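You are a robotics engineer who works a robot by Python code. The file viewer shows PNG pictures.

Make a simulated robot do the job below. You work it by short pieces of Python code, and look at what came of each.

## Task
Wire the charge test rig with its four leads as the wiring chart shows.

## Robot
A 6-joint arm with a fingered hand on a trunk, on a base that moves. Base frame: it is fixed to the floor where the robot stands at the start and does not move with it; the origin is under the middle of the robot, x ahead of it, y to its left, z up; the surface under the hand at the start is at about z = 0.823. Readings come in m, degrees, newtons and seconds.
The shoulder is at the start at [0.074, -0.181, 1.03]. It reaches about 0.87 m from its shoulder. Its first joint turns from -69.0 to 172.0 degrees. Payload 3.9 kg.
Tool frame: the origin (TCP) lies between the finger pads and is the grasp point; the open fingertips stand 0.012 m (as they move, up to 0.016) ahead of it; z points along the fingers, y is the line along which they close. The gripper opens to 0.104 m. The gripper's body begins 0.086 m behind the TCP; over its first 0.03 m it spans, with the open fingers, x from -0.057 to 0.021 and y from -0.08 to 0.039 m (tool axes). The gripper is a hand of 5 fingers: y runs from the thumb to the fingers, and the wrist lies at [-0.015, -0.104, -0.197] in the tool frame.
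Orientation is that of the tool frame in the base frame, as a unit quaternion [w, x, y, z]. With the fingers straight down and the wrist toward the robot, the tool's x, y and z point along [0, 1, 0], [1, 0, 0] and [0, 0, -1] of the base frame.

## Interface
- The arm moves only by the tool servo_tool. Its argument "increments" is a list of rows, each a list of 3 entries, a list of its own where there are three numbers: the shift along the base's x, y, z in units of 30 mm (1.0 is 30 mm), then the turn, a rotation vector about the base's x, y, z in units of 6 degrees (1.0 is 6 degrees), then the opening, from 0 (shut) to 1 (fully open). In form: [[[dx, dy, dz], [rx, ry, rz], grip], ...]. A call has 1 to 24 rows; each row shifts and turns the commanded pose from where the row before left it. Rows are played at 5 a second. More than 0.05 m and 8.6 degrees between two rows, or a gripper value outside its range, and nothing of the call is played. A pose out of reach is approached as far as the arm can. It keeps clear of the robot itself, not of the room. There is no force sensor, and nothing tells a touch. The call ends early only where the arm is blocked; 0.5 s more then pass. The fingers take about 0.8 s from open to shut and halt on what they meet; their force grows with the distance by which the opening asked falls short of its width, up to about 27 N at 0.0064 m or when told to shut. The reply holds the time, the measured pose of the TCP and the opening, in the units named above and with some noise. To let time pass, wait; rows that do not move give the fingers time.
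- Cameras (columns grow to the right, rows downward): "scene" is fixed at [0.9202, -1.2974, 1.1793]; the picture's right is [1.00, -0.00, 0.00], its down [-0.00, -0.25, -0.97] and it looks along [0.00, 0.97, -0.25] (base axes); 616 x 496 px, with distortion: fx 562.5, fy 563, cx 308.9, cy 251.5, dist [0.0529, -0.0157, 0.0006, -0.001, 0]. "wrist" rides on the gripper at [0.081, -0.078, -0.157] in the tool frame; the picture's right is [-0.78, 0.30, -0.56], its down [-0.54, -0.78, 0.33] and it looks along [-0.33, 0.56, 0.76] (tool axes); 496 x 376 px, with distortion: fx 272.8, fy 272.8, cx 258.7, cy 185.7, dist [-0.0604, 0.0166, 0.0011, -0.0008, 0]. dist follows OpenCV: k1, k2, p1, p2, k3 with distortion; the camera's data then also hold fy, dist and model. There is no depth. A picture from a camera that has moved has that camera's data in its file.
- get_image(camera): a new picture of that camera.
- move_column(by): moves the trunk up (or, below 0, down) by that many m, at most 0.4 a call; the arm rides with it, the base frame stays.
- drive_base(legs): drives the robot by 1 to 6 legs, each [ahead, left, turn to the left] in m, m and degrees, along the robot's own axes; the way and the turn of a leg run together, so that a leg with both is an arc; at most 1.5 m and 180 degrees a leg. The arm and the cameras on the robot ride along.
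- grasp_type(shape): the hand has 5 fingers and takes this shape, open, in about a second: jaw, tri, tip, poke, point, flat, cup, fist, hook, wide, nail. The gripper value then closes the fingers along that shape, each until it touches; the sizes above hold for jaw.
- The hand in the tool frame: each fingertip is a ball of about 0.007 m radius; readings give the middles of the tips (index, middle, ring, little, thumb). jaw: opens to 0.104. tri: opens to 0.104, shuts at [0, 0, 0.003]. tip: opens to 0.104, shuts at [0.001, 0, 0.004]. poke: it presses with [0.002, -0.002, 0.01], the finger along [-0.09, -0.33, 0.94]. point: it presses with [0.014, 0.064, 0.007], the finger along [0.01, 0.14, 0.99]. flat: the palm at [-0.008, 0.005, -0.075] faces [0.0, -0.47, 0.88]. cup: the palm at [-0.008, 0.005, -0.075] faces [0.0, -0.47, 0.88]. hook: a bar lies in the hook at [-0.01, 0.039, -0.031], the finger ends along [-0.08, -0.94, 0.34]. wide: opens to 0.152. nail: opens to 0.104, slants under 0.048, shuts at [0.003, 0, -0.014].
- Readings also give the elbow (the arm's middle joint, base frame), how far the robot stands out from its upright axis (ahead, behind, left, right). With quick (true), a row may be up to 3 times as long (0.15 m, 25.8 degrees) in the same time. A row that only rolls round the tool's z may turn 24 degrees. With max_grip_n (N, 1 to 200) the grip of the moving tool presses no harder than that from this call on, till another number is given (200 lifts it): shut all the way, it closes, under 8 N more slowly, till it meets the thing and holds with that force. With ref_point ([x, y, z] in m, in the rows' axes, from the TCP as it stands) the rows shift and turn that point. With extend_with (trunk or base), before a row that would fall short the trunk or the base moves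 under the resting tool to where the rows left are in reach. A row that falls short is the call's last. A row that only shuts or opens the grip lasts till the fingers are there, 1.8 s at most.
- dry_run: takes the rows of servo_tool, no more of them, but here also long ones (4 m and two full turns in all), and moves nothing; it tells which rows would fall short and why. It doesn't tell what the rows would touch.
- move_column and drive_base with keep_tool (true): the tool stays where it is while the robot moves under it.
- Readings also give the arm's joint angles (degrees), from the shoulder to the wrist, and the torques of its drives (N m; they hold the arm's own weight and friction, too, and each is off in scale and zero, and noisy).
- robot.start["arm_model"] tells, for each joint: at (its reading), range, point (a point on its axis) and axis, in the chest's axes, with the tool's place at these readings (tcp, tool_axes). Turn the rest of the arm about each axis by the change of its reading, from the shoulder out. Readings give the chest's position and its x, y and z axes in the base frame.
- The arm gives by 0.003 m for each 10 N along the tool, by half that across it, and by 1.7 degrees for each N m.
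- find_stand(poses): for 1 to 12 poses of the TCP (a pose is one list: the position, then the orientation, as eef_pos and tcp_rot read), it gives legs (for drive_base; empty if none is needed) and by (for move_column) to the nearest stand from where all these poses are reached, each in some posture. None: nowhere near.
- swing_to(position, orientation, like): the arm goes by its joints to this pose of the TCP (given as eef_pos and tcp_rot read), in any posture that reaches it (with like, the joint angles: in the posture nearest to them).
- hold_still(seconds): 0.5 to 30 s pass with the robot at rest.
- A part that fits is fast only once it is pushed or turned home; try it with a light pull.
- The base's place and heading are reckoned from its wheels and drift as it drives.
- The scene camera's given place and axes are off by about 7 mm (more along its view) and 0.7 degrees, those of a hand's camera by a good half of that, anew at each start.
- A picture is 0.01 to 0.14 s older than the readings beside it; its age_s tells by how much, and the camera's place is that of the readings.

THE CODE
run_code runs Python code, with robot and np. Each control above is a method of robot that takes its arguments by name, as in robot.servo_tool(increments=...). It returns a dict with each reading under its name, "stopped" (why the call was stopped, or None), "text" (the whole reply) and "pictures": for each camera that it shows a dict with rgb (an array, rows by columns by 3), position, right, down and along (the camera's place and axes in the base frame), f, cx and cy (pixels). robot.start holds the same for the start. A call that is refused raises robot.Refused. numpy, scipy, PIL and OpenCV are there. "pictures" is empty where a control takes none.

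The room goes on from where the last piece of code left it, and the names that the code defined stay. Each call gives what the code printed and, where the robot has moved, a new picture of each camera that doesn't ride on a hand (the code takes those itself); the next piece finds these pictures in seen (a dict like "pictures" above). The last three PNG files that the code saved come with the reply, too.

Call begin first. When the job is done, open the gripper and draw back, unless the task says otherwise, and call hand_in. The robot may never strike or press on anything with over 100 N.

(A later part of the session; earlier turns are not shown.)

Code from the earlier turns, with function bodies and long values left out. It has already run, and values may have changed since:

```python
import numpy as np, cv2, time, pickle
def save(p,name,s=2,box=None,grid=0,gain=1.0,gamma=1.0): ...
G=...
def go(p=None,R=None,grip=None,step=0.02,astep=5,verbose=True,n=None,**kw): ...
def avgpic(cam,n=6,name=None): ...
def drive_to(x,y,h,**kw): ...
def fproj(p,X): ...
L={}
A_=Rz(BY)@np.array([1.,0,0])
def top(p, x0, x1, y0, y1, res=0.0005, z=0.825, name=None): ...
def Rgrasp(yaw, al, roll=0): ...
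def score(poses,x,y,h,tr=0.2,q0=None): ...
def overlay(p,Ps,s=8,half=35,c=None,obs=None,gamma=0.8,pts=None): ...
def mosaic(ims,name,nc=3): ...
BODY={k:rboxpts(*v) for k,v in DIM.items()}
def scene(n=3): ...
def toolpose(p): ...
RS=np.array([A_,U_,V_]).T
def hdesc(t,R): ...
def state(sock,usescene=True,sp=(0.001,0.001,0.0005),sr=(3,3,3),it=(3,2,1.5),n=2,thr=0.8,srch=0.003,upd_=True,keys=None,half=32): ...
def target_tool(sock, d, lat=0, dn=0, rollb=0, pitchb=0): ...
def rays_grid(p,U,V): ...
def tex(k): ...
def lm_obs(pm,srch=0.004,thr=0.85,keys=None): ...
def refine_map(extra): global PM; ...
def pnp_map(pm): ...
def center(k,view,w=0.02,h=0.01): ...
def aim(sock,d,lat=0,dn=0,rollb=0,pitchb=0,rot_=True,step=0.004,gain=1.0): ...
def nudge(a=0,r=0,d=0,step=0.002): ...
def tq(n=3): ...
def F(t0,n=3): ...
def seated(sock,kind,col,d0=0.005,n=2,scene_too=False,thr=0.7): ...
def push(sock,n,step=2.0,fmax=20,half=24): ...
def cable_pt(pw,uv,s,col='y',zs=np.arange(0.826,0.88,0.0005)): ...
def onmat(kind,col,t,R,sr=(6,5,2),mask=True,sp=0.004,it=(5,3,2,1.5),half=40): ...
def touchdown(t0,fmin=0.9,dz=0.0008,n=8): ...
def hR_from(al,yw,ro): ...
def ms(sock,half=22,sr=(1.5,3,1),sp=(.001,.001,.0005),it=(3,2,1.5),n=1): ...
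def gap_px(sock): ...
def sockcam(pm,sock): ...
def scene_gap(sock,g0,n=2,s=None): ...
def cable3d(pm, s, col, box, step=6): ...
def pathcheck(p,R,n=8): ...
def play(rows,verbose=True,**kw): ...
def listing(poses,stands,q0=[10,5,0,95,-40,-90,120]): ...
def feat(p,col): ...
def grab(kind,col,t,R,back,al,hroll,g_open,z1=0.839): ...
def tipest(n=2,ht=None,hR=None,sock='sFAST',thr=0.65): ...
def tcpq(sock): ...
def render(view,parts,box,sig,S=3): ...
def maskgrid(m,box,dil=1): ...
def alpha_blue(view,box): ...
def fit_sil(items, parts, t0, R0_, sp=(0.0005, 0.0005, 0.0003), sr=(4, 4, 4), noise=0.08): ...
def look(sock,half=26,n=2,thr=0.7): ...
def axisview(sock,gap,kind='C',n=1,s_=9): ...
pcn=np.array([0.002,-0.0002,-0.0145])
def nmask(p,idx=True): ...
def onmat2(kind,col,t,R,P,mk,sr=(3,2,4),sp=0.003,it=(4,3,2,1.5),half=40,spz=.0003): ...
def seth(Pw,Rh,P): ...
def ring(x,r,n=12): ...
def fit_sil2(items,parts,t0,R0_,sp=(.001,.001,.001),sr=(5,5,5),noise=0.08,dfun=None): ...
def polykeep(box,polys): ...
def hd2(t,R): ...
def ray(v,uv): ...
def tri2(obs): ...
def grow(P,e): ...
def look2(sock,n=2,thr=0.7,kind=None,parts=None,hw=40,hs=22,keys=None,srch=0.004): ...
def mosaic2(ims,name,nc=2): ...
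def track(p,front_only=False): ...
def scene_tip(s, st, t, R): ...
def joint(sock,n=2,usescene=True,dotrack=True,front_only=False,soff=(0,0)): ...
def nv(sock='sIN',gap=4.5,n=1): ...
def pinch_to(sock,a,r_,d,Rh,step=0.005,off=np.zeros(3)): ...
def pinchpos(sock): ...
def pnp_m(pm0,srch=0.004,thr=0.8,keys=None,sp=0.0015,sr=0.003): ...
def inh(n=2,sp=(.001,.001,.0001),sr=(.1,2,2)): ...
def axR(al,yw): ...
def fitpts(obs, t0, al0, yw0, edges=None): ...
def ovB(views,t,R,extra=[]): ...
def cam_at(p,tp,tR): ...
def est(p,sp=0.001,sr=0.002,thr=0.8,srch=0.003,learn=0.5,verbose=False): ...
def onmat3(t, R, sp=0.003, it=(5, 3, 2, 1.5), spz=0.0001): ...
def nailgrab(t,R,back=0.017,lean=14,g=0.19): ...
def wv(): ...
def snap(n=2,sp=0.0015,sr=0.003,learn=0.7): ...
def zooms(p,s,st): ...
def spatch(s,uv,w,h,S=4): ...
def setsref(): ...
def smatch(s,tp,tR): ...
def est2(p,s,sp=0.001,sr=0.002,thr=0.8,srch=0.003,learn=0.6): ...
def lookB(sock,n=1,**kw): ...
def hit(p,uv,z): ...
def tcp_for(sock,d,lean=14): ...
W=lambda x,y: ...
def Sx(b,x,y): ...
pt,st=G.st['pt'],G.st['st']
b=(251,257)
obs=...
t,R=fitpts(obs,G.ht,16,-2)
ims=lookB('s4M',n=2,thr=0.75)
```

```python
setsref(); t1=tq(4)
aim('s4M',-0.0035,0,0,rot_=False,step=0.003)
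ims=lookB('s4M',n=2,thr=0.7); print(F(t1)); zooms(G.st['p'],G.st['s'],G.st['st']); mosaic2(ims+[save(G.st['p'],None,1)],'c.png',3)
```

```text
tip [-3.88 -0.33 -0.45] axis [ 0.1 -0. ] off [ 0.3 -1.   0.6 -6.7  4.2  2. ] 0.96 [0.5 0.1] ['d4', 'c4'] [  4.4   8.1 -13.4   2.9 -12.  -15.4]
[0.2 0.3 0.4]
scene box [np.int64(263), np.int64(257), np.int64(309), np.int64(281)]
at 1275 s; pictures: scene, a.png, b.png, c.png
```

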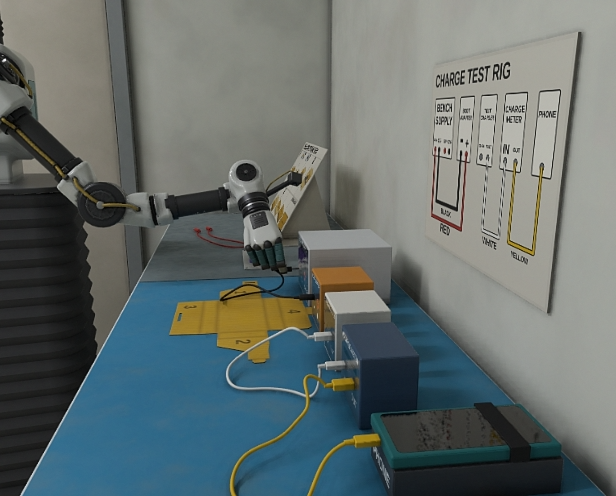

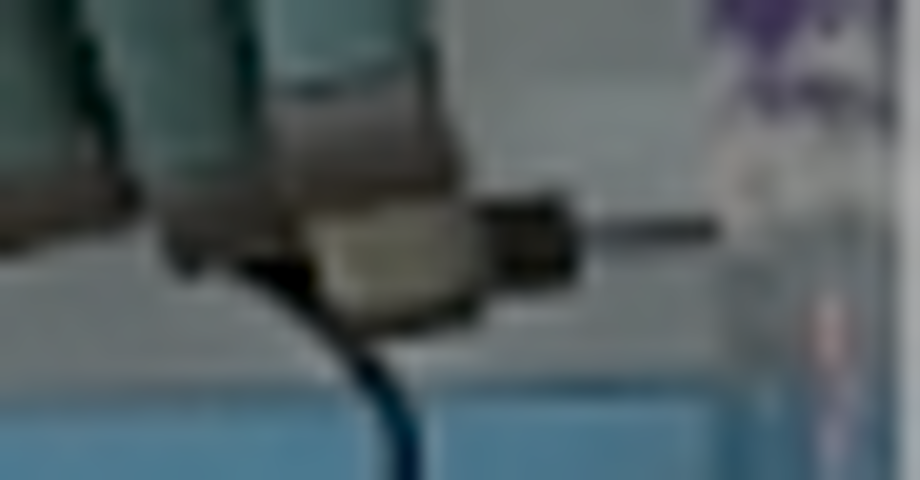

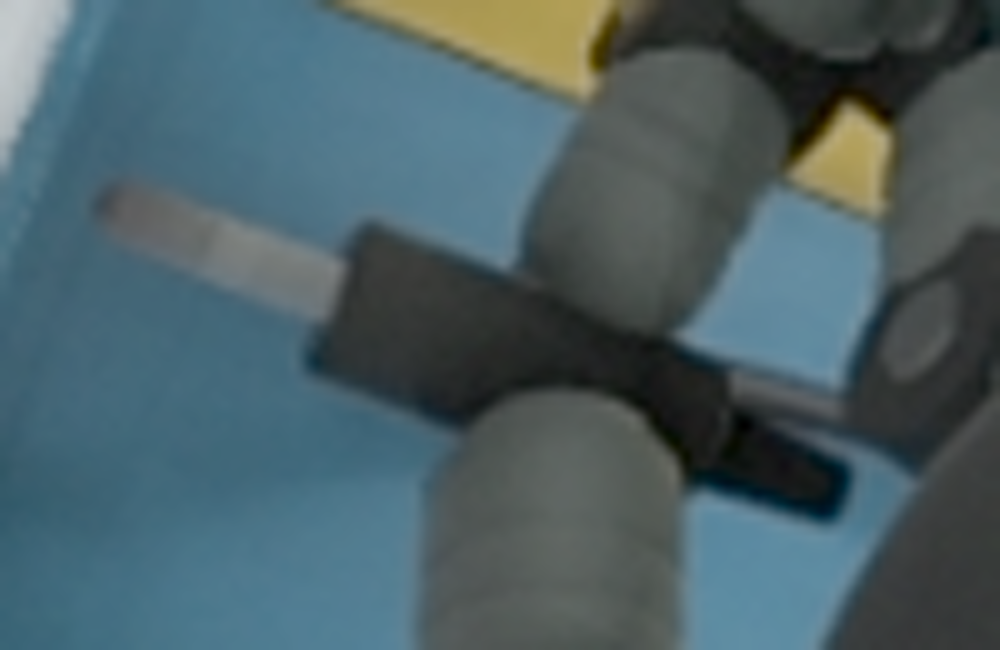

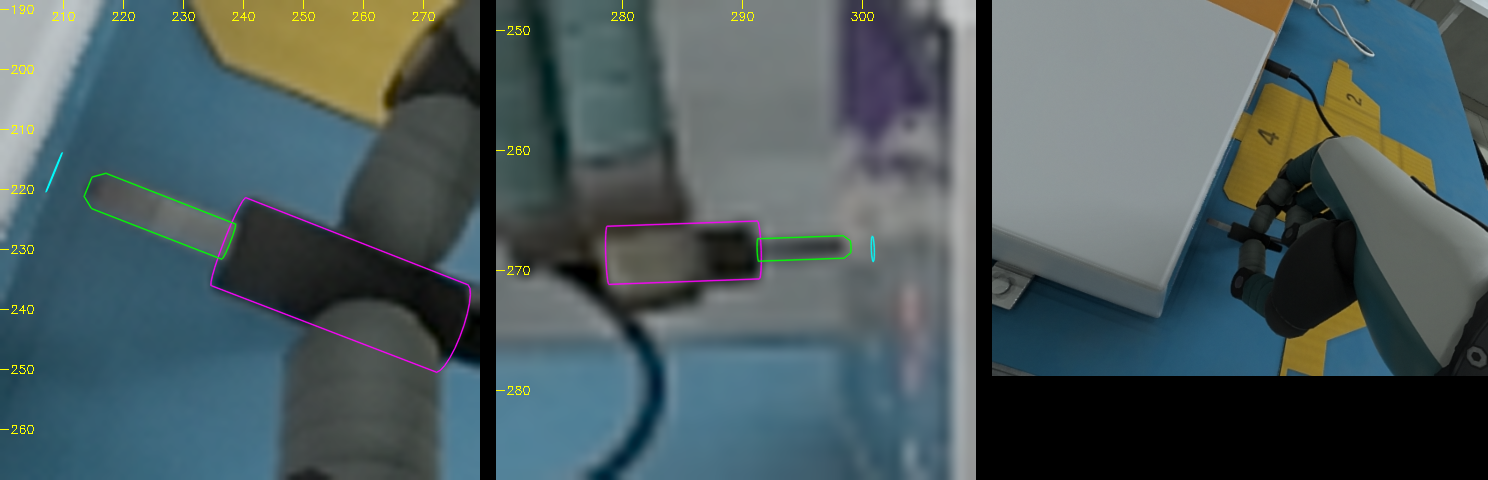

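```python
nudge(2.2,0.2,0.3); ims=lookB('s4M',n=1,thr=0.7); print(F(t1))
for i in range(4):
    e=G.st['e']*1e3
    nudge(1.3,-0.4*np.clip(e[1],-1,1),-0.4*np.clip(e[2],-1,1)); f=F(t1); print(f)
    ims=lookB('s4M',n=1,thr=0.7)
    if f[0]<-2.2: break
zooms(G.st['p'],G.st['s'],G.st['st']); mosaic2(ims,'c.png')
```

```text
tip [-1.18 -0.33  0.14] axis [ 0.1 -0. ] off [ 0.7 -0.8  0.3 -6.6  4.   2.6] 0.96 [0.7 0. ] ['d4', 'c4'] [  4.4   8.1 -13.4   2.9 -12.  -15.4]
[0.1 0.2 0.4]
[0.2 0.5 0.5]
tip [-0.4  -0.44  0.28] axis [ 0.1 -0. ] off [ 0.2 -0.6  0.1 -6.9  3.8  2.3] 0.96 [ 0.6 -0. ] ['d4', 'c4'] [  4.4   8.1 -13.4   2.9 -12.  -15.4]
[0.1 0.8 0.6]
tip [ 0.9  -0.09  0.42] axis [ 0.1 -0.1] off [ 0.2 -0.8 -0.1 -7.   3.6  2.3] 0.97 [ 0.7 -0.1] ['d4', 'c4'] [  4.4   8.1 -13.4   2.9 -12.  -15.4]
[-0.1  0.9  0.7]
tip [ 2.12 -0.22  0.65] axis [ 0.1 -0.1] off [ 0.1 -0.6 -0.5 -7.3  3.3  1.8] 0.97 [ 0.6 -0.1] ['d4', 'c4'] [  4.4   8.1 -13.4   2.9 -12.  -15.4]
[0.2 0.6 0.8]
tip [3.26 0.56 0.72] axis [ 0.1 -0.1] off [ 0.1 -1.3 -0.9 -6.9  3.3  2.1] 0.96 [ 0.6 -0.2] ['d4', 'c4'] [  4.4   8.1 -13.4   2.9 -12.  -15.4]
scene box [np.int64(266), np.int64(257), np.int64(312), np.int64(281)]
at 1285 s; pictures: scene, a.png, b.png, c.png
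```

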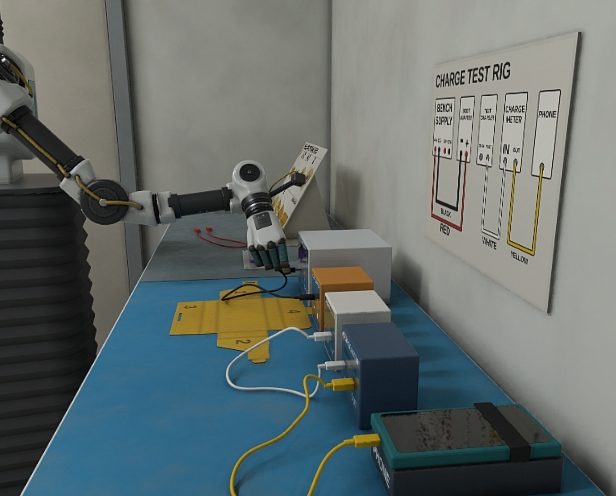

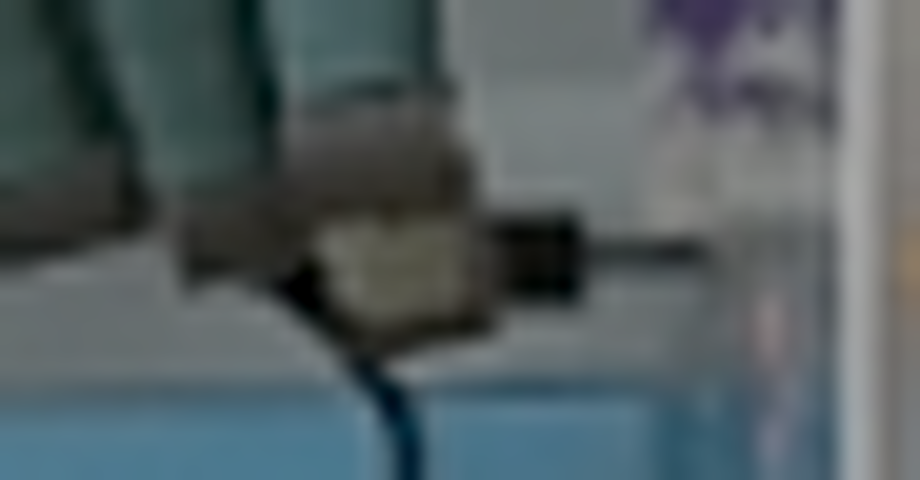

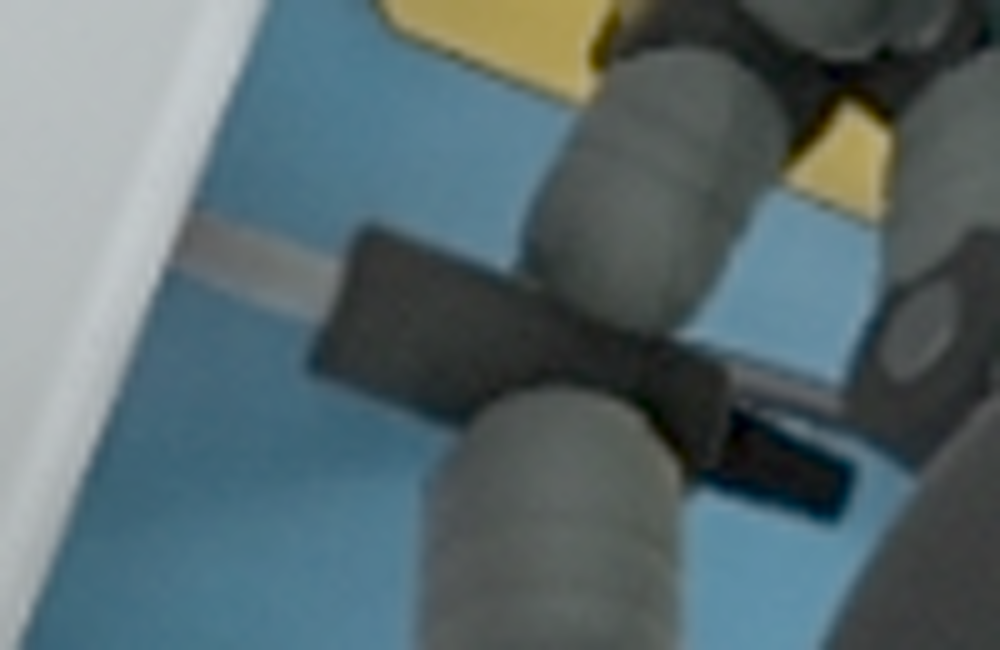

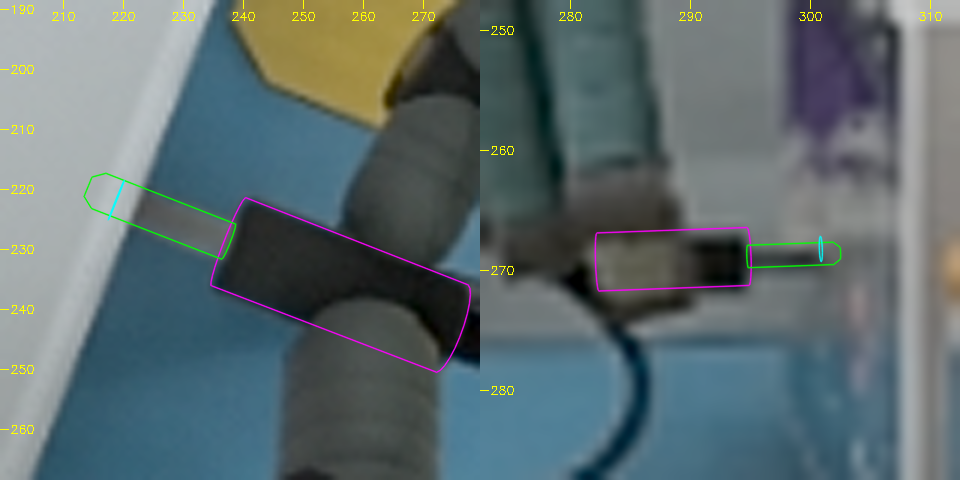

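```python
nudge(1.5,-0.3,-0.5); print(F(t1)); go(grip=0,max_grip_n=24,n=2,verbose=False)
for i in range(6):
    nudge(1.5,-0.1,-0.15); f=F(t1); print(f)
    ims=lookB('s4M',n=1,thr=0.7,learn=0.7)
    if f[0]<-8.5: break
zooms(G.st['p'],G.st['s'],G.st['st']); mosaic2(ims,'c.png')
```

```text
[-1.4  0.8  0.7]
[-2.8  0.4  1.1]
tip [ 5.35  0.08 -0.42] axis [-0.2 -0.1] off [-0.8 -1.5 -0.4 -6.5  3.6  7.2] 0.96 [ 0.3 -0.1] ['d4', 'c4'] [  4.4   8.1 -13.4   3.4 -11.4 -14.4]
[-4.7 -0.7  1.2]
tip [ 5.59  0.17 -0.54] axis [-0.6 -0. ] off [-2.  -2.1 -0.4 -6.3  3.9 13.4] 0.95 [ 0.  -0.2] ['d4', 'c4'] [  4.4   8.1 -13.4   3.4 -11.4 -14.4]
[-3.9  0.6  1.7]
tip [ 7.57  0.03 -0.39] axis [-0.4 -0. ] off [-1.6 -1.9 -0.7 -6.3  4.  10.7] 0.95 [-0.5 -0.1] ['d4'] [  4.4   8.1 -13.4   3.4 -11.4 -14.4]
[-4.2  0.6  1.8]
tip [ 8.71  0.05 -0.28] axis [-0.4 -0. ] off [-1.9 -2.  -1.  -6.3  4.1 10.4] 0.95 [-0.4 -0.1] ['d4'] [  4.4   8.1 -13.4   3.4 -11.4 -14.4]
[-5.7  0.5  2. ]
tip [ 9.39  0.03 -0.09] axis [-0.4 -0. ] off [-2.7 -2.2 -1.3 -6.3  4.2 10. ] 0.95 [-0.2 -0.1] ['d4'] [  4.4   8.1 -13.4   3.4 -11.4 -14.4]
[-7.4  0.   2.8]
tip [10.21  0.07 -0.07] axis [-0.3 -0. ] off [-3.4 -2.4 -1.5 -6.4  4.3  9.7] 0.96 [-0.1 -0.1] ['d4'] [  4.4   8.1 -13.4   2.3 -11.1 -15.5]
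scene box [np.int64(270), np.int64(257), np.int64(316), np.int64(281)]
at 1300 s; pictures: scene, a.png, b.png, c.png
```

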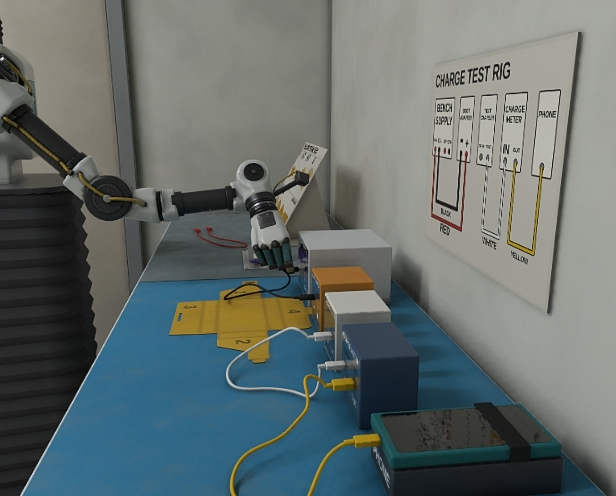

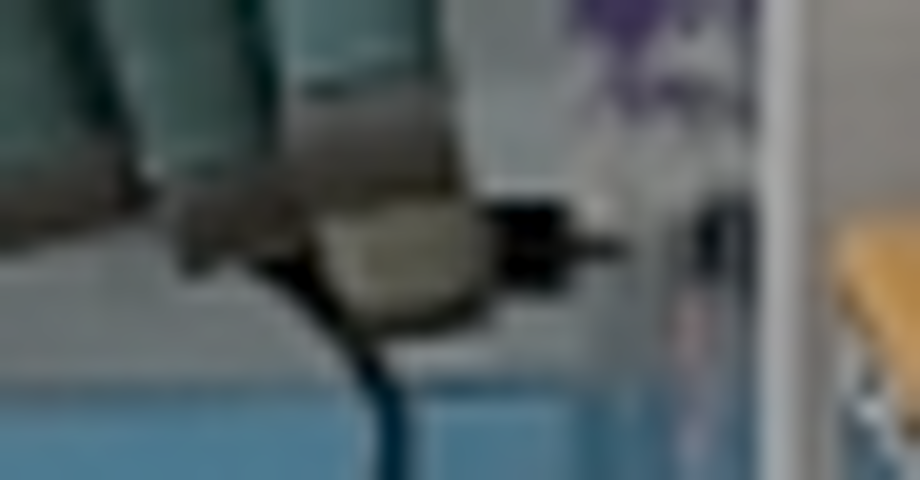

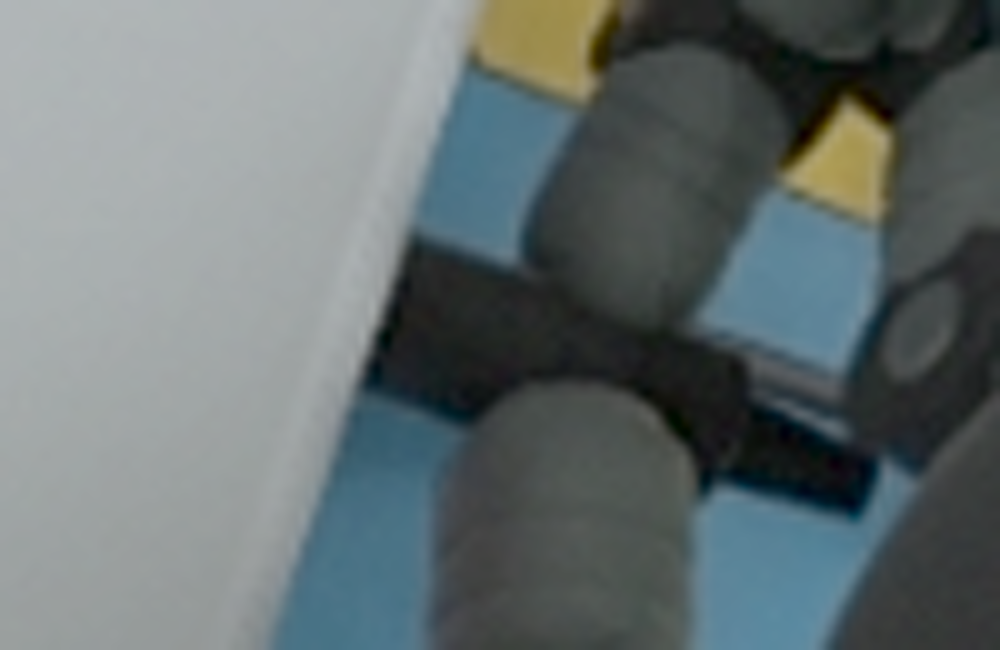

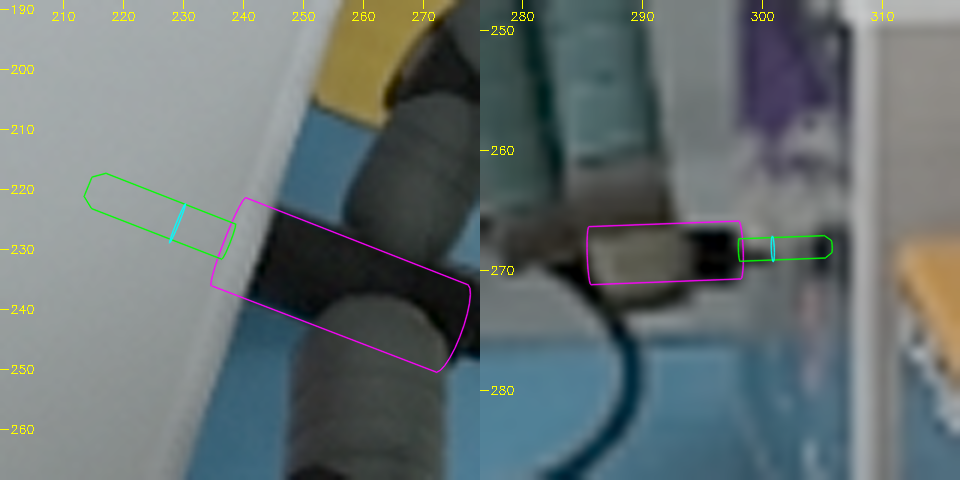

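```python
for i in range(8):
    nudge(1.5,0.,0.25 if f[2]>1 else 0); f=F(t1); print(f)
    G.off[:3]-=A_*0.0005
    ims=lookB('s4M',n=1,thr=0.7,learn=0.8)
    if f[0]<-13: break
zooms(G.st['p'],G.st['s'],G.st['st']); mosaic2(ims,'c.png')
```

```text
[-8.3 -0.3  2.2]
tip [11.58  0.15  0.3 ] axis [-0.4 -0. ] off [-3.5 -2.5 -1.6 -6.3  4.2 10. ] 0.95 [ 0.3 -0.1] ['d4'] [  4.1   8.6 -13.9   2.3 -11.1 -15.5]
[-9.9  0.6  1.9]
tip [12.01  0.01  0.37] axis [-0.4 -0. ] off [-4.6 -2.5 -1.4 -6.4  4.1  9.9] 0.94 [0.3 0. ] ['d4'] [  4.1   8.6 -13.9   2.6 -10.6 -15. ]
[-12.    0.3   1.7]
tip [13.25  0.13  0.34] axis [-0.4 -0.1] off [-4.8 -2.7 -1.1 -6.4  3.7 10.6] 0.93 [1.1 0.1] ['d4'] [  4.1   8.6 -13.9   2.6 -10.6 -15. ]
[-8.7  1.   1.5]
tip [15.25  0.18  0.52] axis [-0.4 -0. ] off [-4.3 -2.7 -1.1 -6.4  3.9 10.6] 0.93 [-0.6  0. ] [] [  4.1   8.6 -13.9   2.6 -10.6 -15. ]
[-9.7 -0.2  1.2]
tip [16.51  0.18  0.66] axis [-0.4 -0. ] off [-4.5 -2.7 -1.  -6.5  3.9 10.7] 0.94 [-0.3  0. ] [] [  4.1   8.6 -13.9   2.6 -10.6 -15. ]
[-13.4   0.2   1. ]
tip [17.05  0.09  0.78] axis [-0.4 -0. ] off [-5.5 -2.7 -0.8 -6.5  3.9 10.6] 0.94 [0.2 0. ] [] [  4.1   8.6 -13.9   3.2 -10.8 -15.8]
scene box [np.int64(273), np.int64(257), np.int64(319), np.int64(281)]
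at 1311 s; pictures: scene, a.png, b.png, c.png
```

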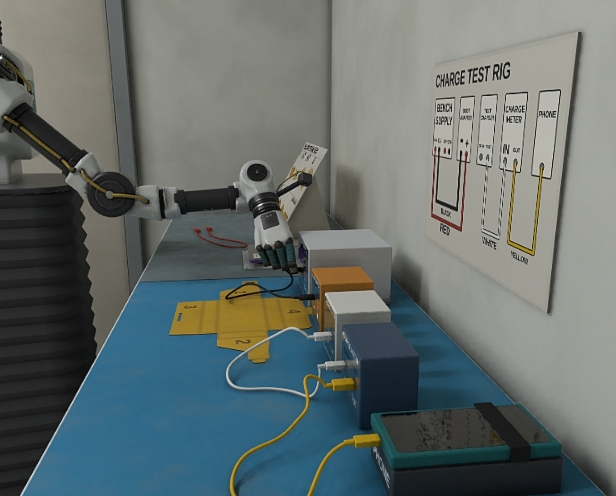

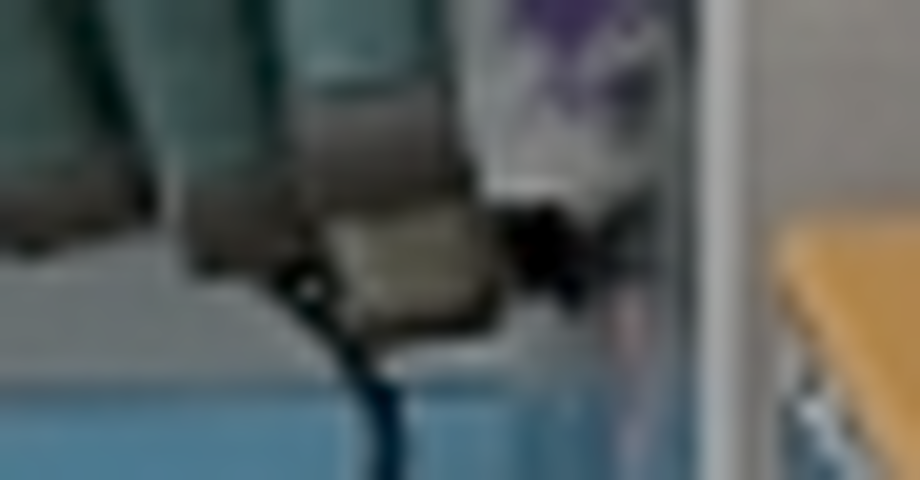

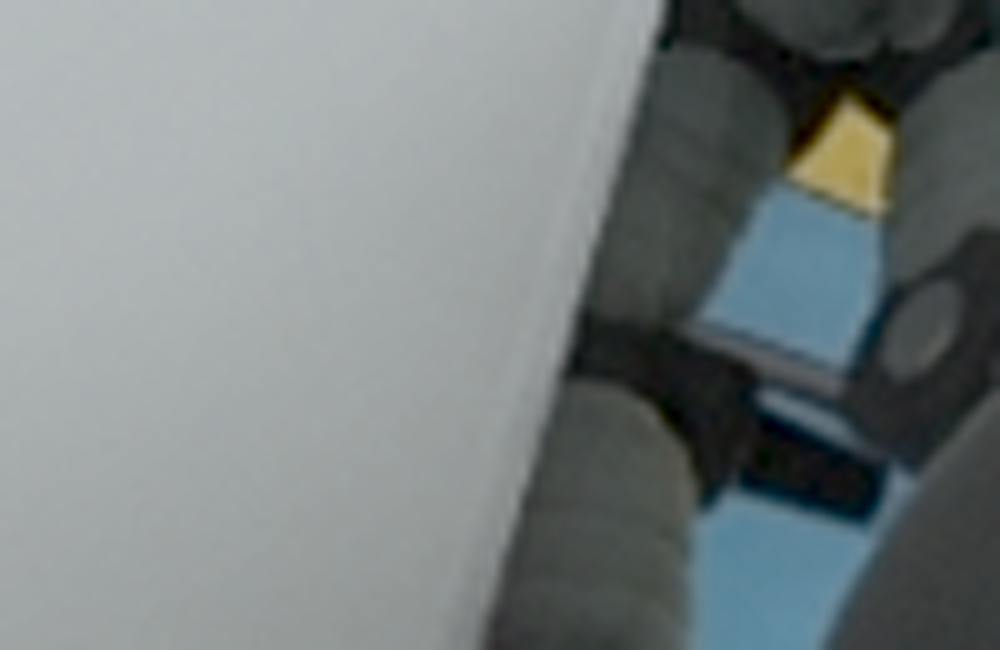

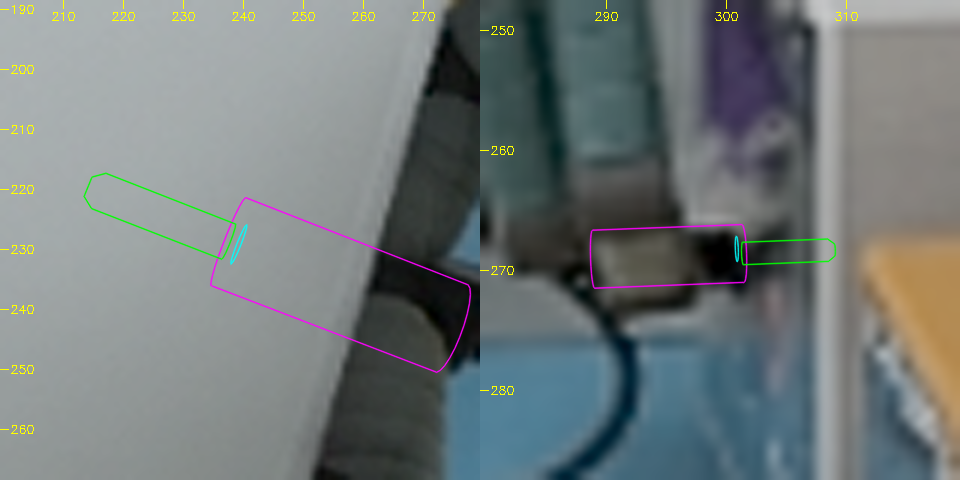

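```python
for i in range(2):
    nudge(1.2,0,0); f=F(t1); print(f); G.off[:3]-=A_*0.0008; ims=lookB('s4M',n=1,thr=0.7,learn=0.8)
    if f[0]<-16: break
for i in range(10):
    nudge(-1.5,0.,0.1); f=F(t1); print(f); G.off[:3]+=A_*0.001
    if i>=3: ims=lookB('s4M',n=1,thr=0.7,learn=0.8)
    if f[0]>2.0: break
zooms(G.st['p'],G.st['s'],G.st['st']); mosaic2(ims,'c.png')
```

```text
[-15.5  -1.9   1.5]
tip [17.17  0.1   0.89] axis [-0.4 -0. ] off [-6.6 -2.9 -0.9 -6.5  3.9 10.6] 0.93 [ 0.2 -0. ] [] [  4.1   8.6 -13.9   3.2 -10.8 -15.8]
[-14.3  -0.4   0.3]
tip [18.71  0.2   0.83] axis [-0.4 -0. ] off [-6.2 -2.9 -0.9 -6.5  4.  10.7] 0.9 [-0.6  0. ] [] [  3.6   7.4 -12.5   1.  -11.5 -16.7]
[-11.7   0.9   1.7]
[-9.6  1.8  2.5]
[-8.2  2.3  1.8]
[-5.6  1.3  1.8]
tip [17.05  0.18  1.01] axis [-0.4 -0. ] off [-1.9 -2.4 -0.7 -6.5  4.  10.8] 0.93 [-0.3  0.1] [] [  3.6   7.4 -12.5   2.3 -11.  -15.5]
[-2.6  1.7  2.4]
tip [16.8   0.15  0.93] axis [-0.4 -0. ] off [-0.7 -2.2 -0.5 -6.5  4.  10.8] 0.93 [-0.2  0.1] [] [  3.6   7.4 -12.5   3.4 -11.  -13.8]
[-1.7  1.8  2.7]
tip [16.53  0.14  0.91] axis [-0.4 -0. ] off [ 0.5 -2.  -0.4 -6.6  4.  10.8] 0.94 [-0.2  0. ] [] [  3.6   7.4 -12.5   3.4 -11.  -13.8]
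[2.8 2.6 3.5]
tip [16.04  0.07  0.75] axis [-0.4 -0. ] off [ 1.5 -1.8 -0.1 -6.6  4.  10.8] 0.94 [-0.   0.1] [] [  3.6   7.4 -12.5   3.8 -10.9 -15.4]
scene box [np.int64(272), np.int64(257), np.int64(318), np.int64(281)]
at 1328 s; pictures: scene, a.png, b.png, c.png
```

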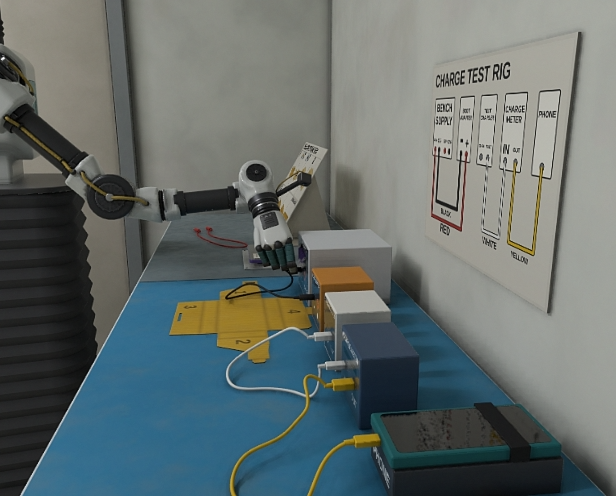

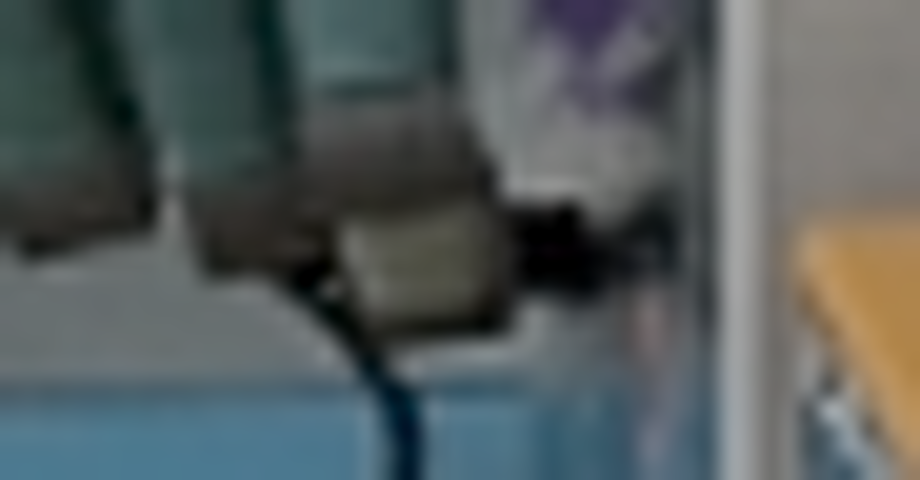

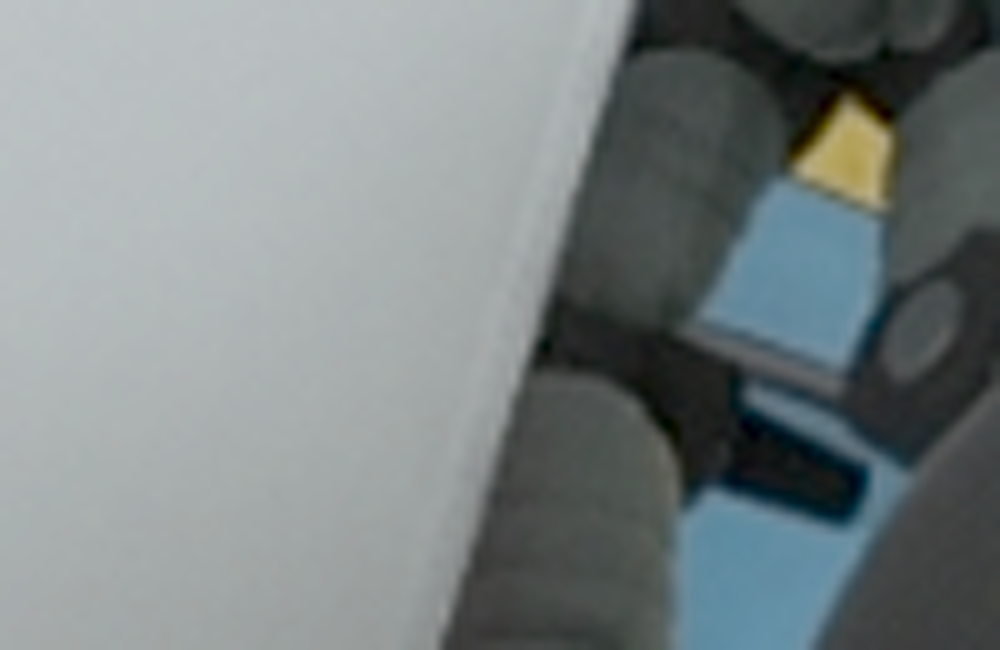

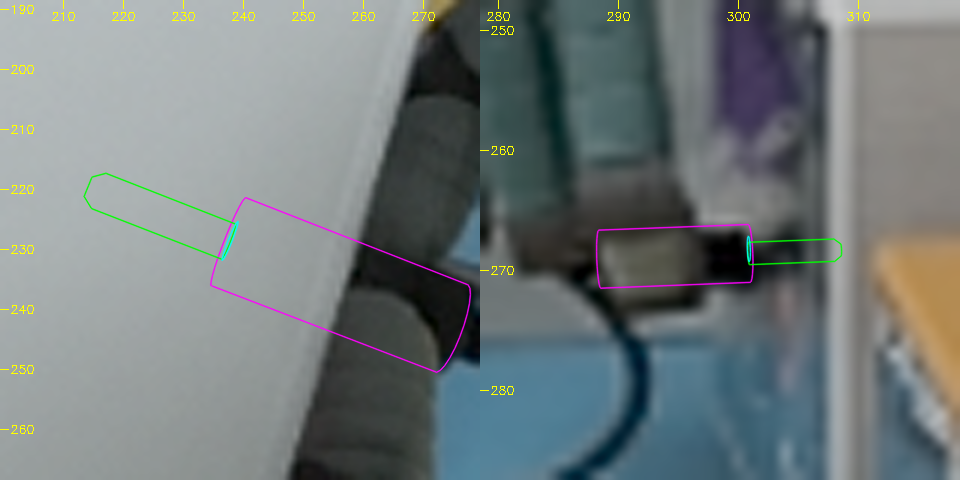

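```python
for i in range(7):
    nudge(2,0.2,0.1); f=F(t1); print(f); G.off[:3]-=A_*0.0014
    if f[0]<-9: ims=lookB('s4M',n=1,thr=0.7,learn=0.8)
    if f[0]<-14.5: break
for i in range(7):
    nudge(-2,0,0); f=F(t1); print(f); G.off[:3]+=A_*0.0014
    if f[0]>-3: break
ims=lookB('s4M',n=1,thr=0.7,learn=0.8); i0=wv()
go(grip=0.2,n=5,verbose=False); print(F(t1))
go(G.cp+[0,0,0.025]-G.T[0]@A_*0.003,step=0.005,verbose=False)
go(G.cp+[0,0,0.02]-G.T[0]@A_*0.04,step=0.012,verbose=False)
p=avgpic('wrist',2); s=scene(3)
save(p,'a.png',2); save(s,'b.png',16,[265,252,325,287],gamma=.7); mosaic([i0],'c.png')
```

```text
[-0.6 -0.2  3.1]
[-6.  -0.2  1.7]
[-8.5 -0.9  1.7]
[-11.5  -3.2   0.6]
tip [18.11  0.71  0.71] axis [-0.4 -0. ] off [-4.4 -2.4  0.4 -6.7  4.  10.8] 0.9 [0.2 0.1] [] [  3.6   7.4 -12.5   2.6 -11.6 -15.7]
[-15.2  -3.1  -0.5]
tip [18.94  0.93  0.77] axis [-0.4 -0. ] off [-5.5 -2.6  0.4 -6.7  4.  10.8] 0.9 [-0.1  0. ] [] [  3.6   6.3 -13.7   0.8 -10.5 -14.5]
[-10.   -1.6   1.7]
[-8. -1.  1.]
[-4.1  0.   2.5]
[-1.9  0.8  3.3]
tip [16.65  0.91  0.67] axis [-0.4 -0. ] off [ 0.1 -1.8  0.5 -6.7  4.  10.8] 0.94 [-0.1  0. ] [] [  4.3   6.  -13.    4.1 -11.1 -15.2]
[  4.3   6.  -13.    4.1 -11.1 -15.2] 0.0029
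[0.5 1.  1. ]
at 1353 s; pictures: scene, a.png, b.png, c.png
```

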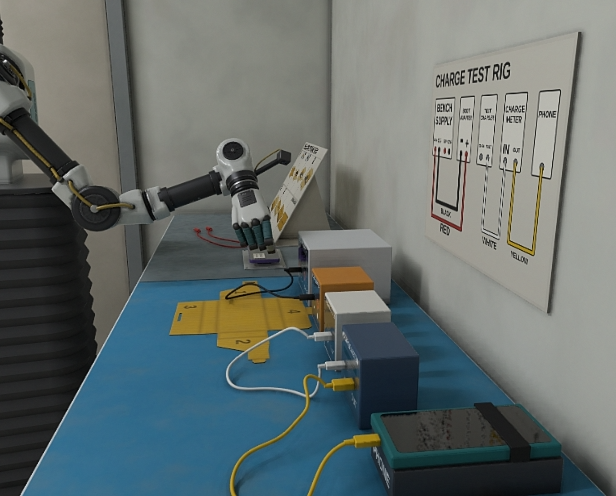

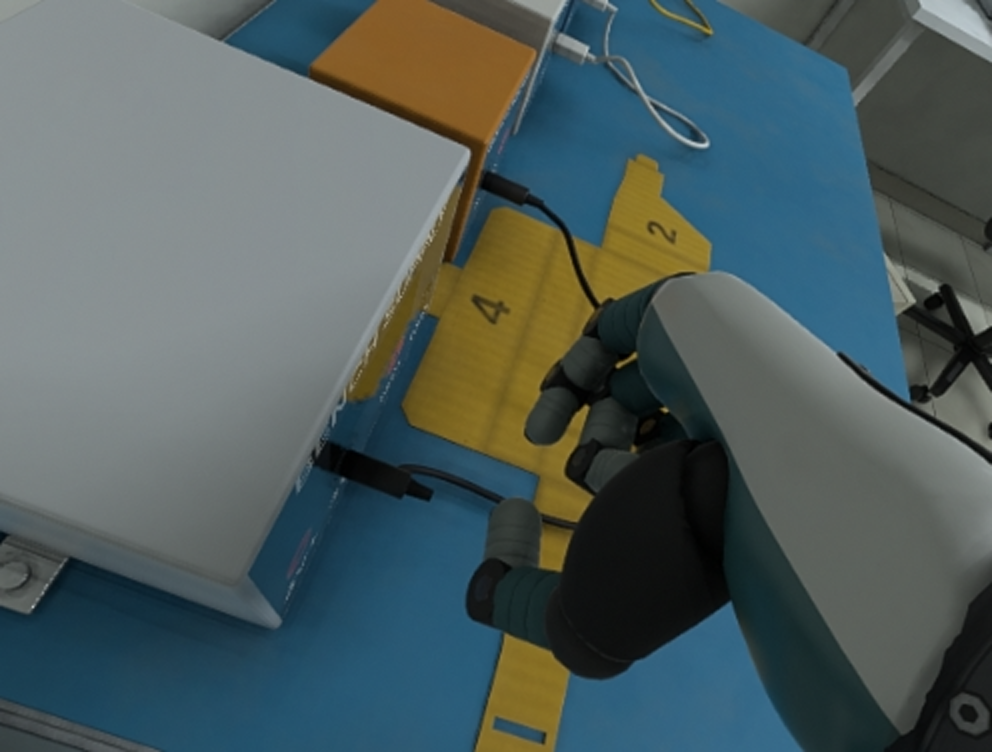

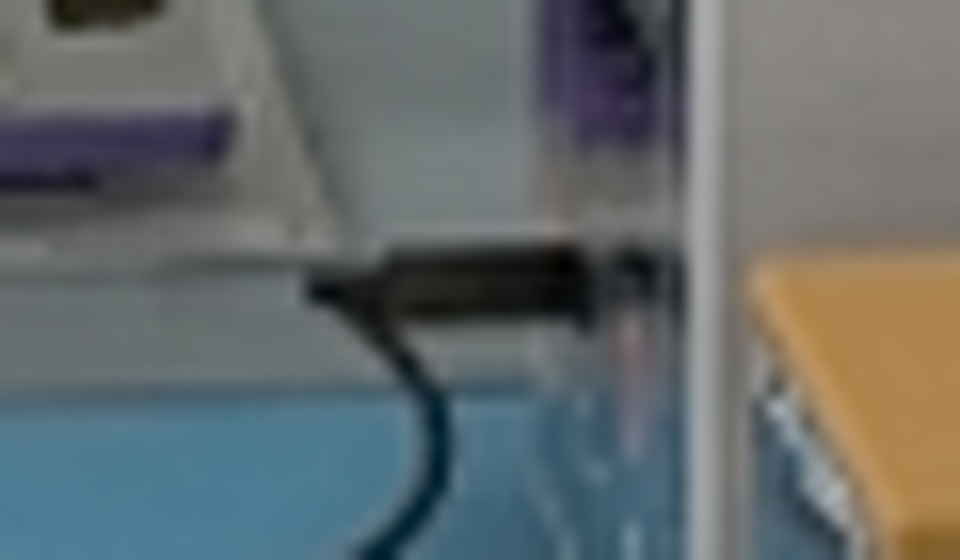

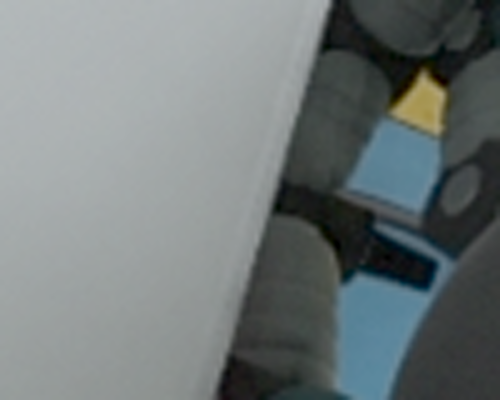

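```python
G.off[:3]=[0,-0.001,0]; p=avgpic('wrist',4); tp,tR,ob=est(p,sp=.003,sr=.005,learn=1,srch=0.004,thr=0.75,verbose=True); pm=cam_at(p,tp,tR)
ims=[]
for k in ('s4M','bM'):
    ims.append(overlay(pm,[BODY['B']@RS.T+L[k]['X']],8,32,c=fproj(pm,(L[k]['X']-A_*0.012)[None])[0],gamma=0.5))
    c=fproj(pm,(L[k]['X']-A_*0.012)[None])[0].astype(int); ims.append(save(p,None,8,[c[0]-32,c[1]-32,c[0]+32,c[1]+32],gamma=.45))
mosaic2(ims,'c.png',2)
```

```text
[('tBOOT', 0.2), ('s12P', 0.3), ('s4P', 0.3), ('t4P', 0.2), ('tBEN', 0.1), ('tCH', 0.1), ('tPLY', 0.5), ('d4', 0.6), ('c4', 0.5)]
at 1353 s; pictures: c.png
```

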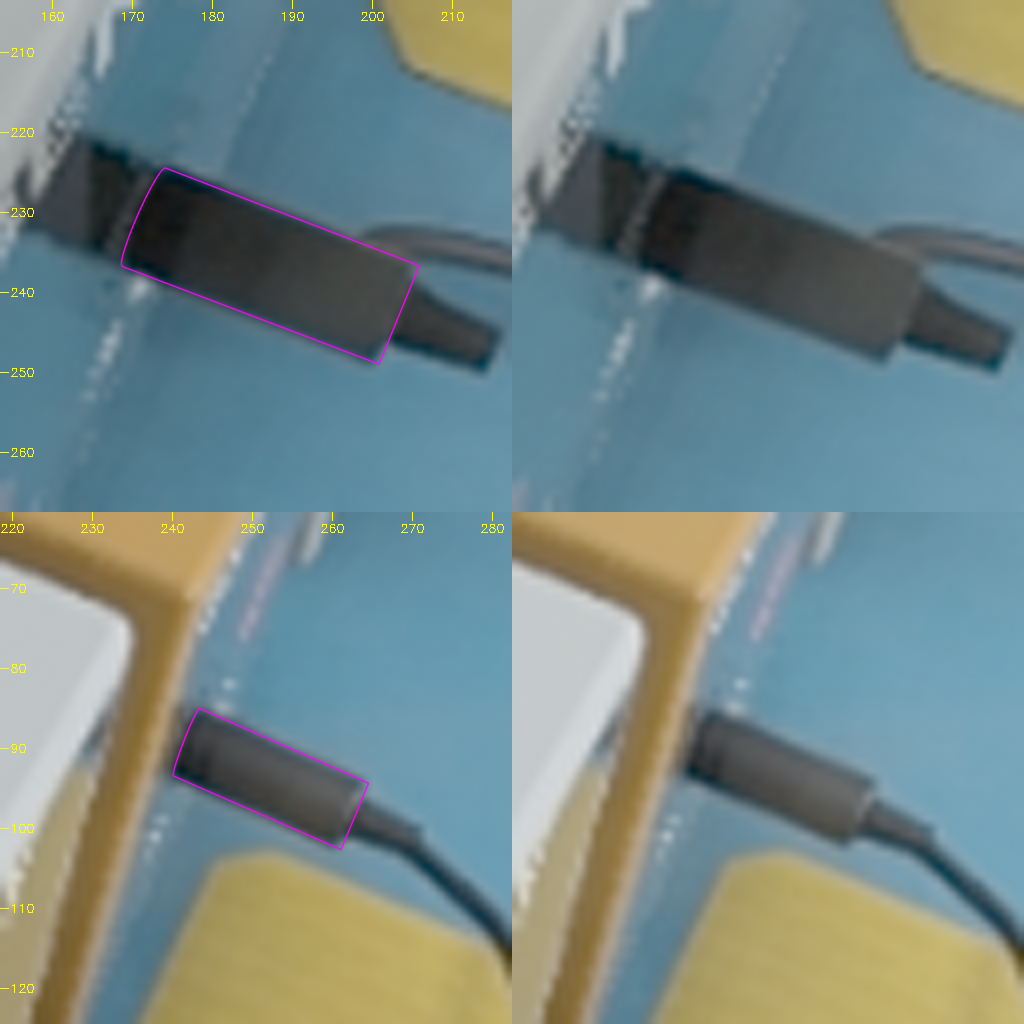

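```python
for P_ in [(0.603,0.429),(0.572,0.406)]:
  for ya in (130,):
    Rh=Rgrasp(ya,14,0); P=[(np.array([*P_,0.8285])-Rh@pcn,Rh),(np.array([*P_,0.89])-Rh@pcn,Rh)]
    print(P_,ya); listing(P,[(0.26,22),(0.3,22),(0.34,22),(0.26,35),(0.3,35),(0.34,35),(0.3,50)],q0=[10,5,0,95,20,-80,20])
s=scene(2); save(s,'a.png',10,[180,215,290,275],gamma=.7)
print(G.r['stands out'])
```

```text
(0.603, 0.429) 130
0.169 0.26 22 None
0.164 0.3 22 None
0.159 0.34 22 [[6, -15, 0, 110, 9, -83, -15], [11, -17, 0, 117, 6, -94, -13]]
0.169 0.26 35 [[5, -14, 0, 111, 3, -78, -4], [9, -17, 0, 118, 0, -89, -4]]
0.164 0.3 35 [[2, -7, 0, 115, 9, -79, -1], [6, -8, 0, 123, 8, -91, 0]]
0.159 0.34 35 [[-2, 2, 0, 119, 17, -78, 3], [2, 3, 0, 127, 17, -90, 6]]
0.164 0.3 50 [[-13, 16, 0, 125, 16, -69, 24], [-10, 22, 0, 133, 19, -79, 30]]
(0.572, 0.406) 130
0.169 0.26 22 None
0.164 0.3 22 None
0.159 0.34 22 [[0, -15, 0, 117, 10, -85, -16], [5, -18, 0, 124, 7, -96, -15]]
0.169 0.26 35 [[-1, -16, 0, 118, 2, -79, -6], [3, -19, 0, 125, -2, -91, -7]]
0.164 0.3 35 [[-5, -7, 0, 122, 9, -80, -2], [0, -9, 0, 130, 7, -92, -1]]
0.159 0.34 35 [[-9, 3, 0, 126, 17, -78, 3], [-5, 4, 0, 134, 17, -89, 7]]
0.164 0.3 50 [[-20, 16, 0, 130, 14, -68, 25], [-18, 22, 0, 139, 16, -78, 32]]
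[0.572, 0.297, 0.289, 0.482]
at 1353 s; pictures: a.png
```

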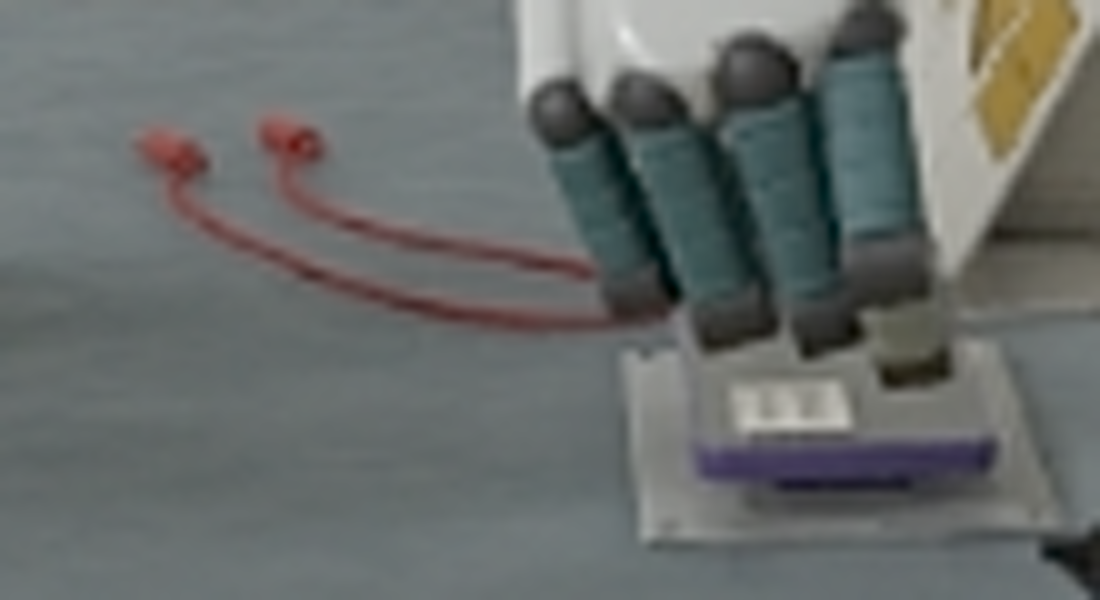

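```python
Rh=Rgrasp(130,14,0); P=[(np.array([0.572,0.406,0.8285])-Rh@pcn,Rh),(np.array([0.603,0.429,0.8285])-Rh@pcn,Rh),(np.array([0.58,0.41,0.92])-Rh@pcn,Rh)]
R2=Rgrasp(90,14,0); P.append((np.array([0.60,0.33,0.92])-R2@pcn,R2))
for st_ in [(0.164,0.3,50),(0.13,0.3,45),(0.13,0.32,45),(0.10,0.3,45),(0.10,0.33,40),(0.10,0.28,52)]:
    print(st_,score(P,*st_,0.2,[10,5,0,95,20,-80,20]))
print(G.T)
```

```text
(0.164, 0.3, 50) (-99, None)
(0.13, 0.3, 45) (np.float64(5.8230605860644005), [[-11, 14, 0, 124, 18, -71, 18], [-3, 14, 0, 117, 19, -72, 17], [-4, 21, 0, 134, 23, -87, 27], [-12, 19, 0, 138, -4, -91, 59]])
(0.13, 0.32, 45) (np.float64(3.6766243093581465), [[-14, 20, 0, 126, 21, -68, 22], [-7, 18, 0, 119, 22, -70, 19], [-9, 30, 0, 136, 27, -81, 33], [-19, 30, 0, 140, 1, -87, 69]])
(0.1, 0.3, 45) (np.float64(9.611631420235028), [[-7, 19, 0, 120, 22, -70, 20], [0, 17, 0, 113, 23, -71, 17], [-1, 27, 0, 130, 28, -83, 29], [-10, 27, 0, 134, 2, -89, 64]])
(0.1, 0.33, 40) (np.float64(10.117539963953789), [[-6, 18, 0, 120, 25, -71, 14], [1, 16, 0, 113, 24, -73, 11], [1, 25, 0, 129, 30, -85, 23], [-9, 26, 0, 134, 4, -88, 59]])
(0.1, 0.28, 52) (np.float64(6.769630407348899), [[-14, 27, 0, 122, 21, -64, 32], [-6, 26, 0, 115, 23, -66, 28], [-11, 42, 0, 132, 29, -73, 45], [-22, 44, 0, 137, 6, -85, 86]])
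(array([[ 1.    , -0.0079,  0.    ],
       [ 0.0079,  1.    ,  0.    ],
       [ 0.    ,  0.    ,  1.    ]]), array([-0.0068, -0.0173, -0.0002]))
at 1353 s; pictures: none, as the robot has not moved
```

```python
for P_,ya in [((0.80,-0.17,0.965),35),((0.71,-0.11,0.955),70),((0.675,-0.08,0.935),100)]:
    Rh=Rgrasp(ya,14,0); tg=np.array(P_)-Rh@pcn; o=pathcheck(tg,Rh)
    assert o[:,-1].max()<1
    go(tg,Rh,step=0.02,astep=6,verbose=False)
r=drive_to(0.10,0.32,42)
p=avgpic('wrist',2); save(p,'a.png',2); q=cam_at(p,G.cp,G.cR); top(q,0.50,0.82,0.12,0.50,res=0.0004,z=0.8275,name='b.png');
```

```text
min [ 26.  10.  78. -29. -99.  66.   0.] max [ 33.  13. 101. -18. -95.  92.   0.]
min [  9.  13. 104. -16. -98.  44.   0.] max [ 23.  15. 126.   1. -96.  63.   0.]
min [  1.  16. 127.   4. -96.  30.   0.] max [  8.  26. 131.  27. -87.  43.   0.]
base [0.1026, 0.3208, 43.3] None []
t 1361.8 pos [0.5891 0.4187 0.9203] err mm [0. 0. 0.] deg [0. 0. 0.] w 0.0214 q [1.0, 26.5, 0.0, 131.6, 27.2, -87.0, 30.0] stop None
at 1362 s; pictures: scene, a.png, b.png
```

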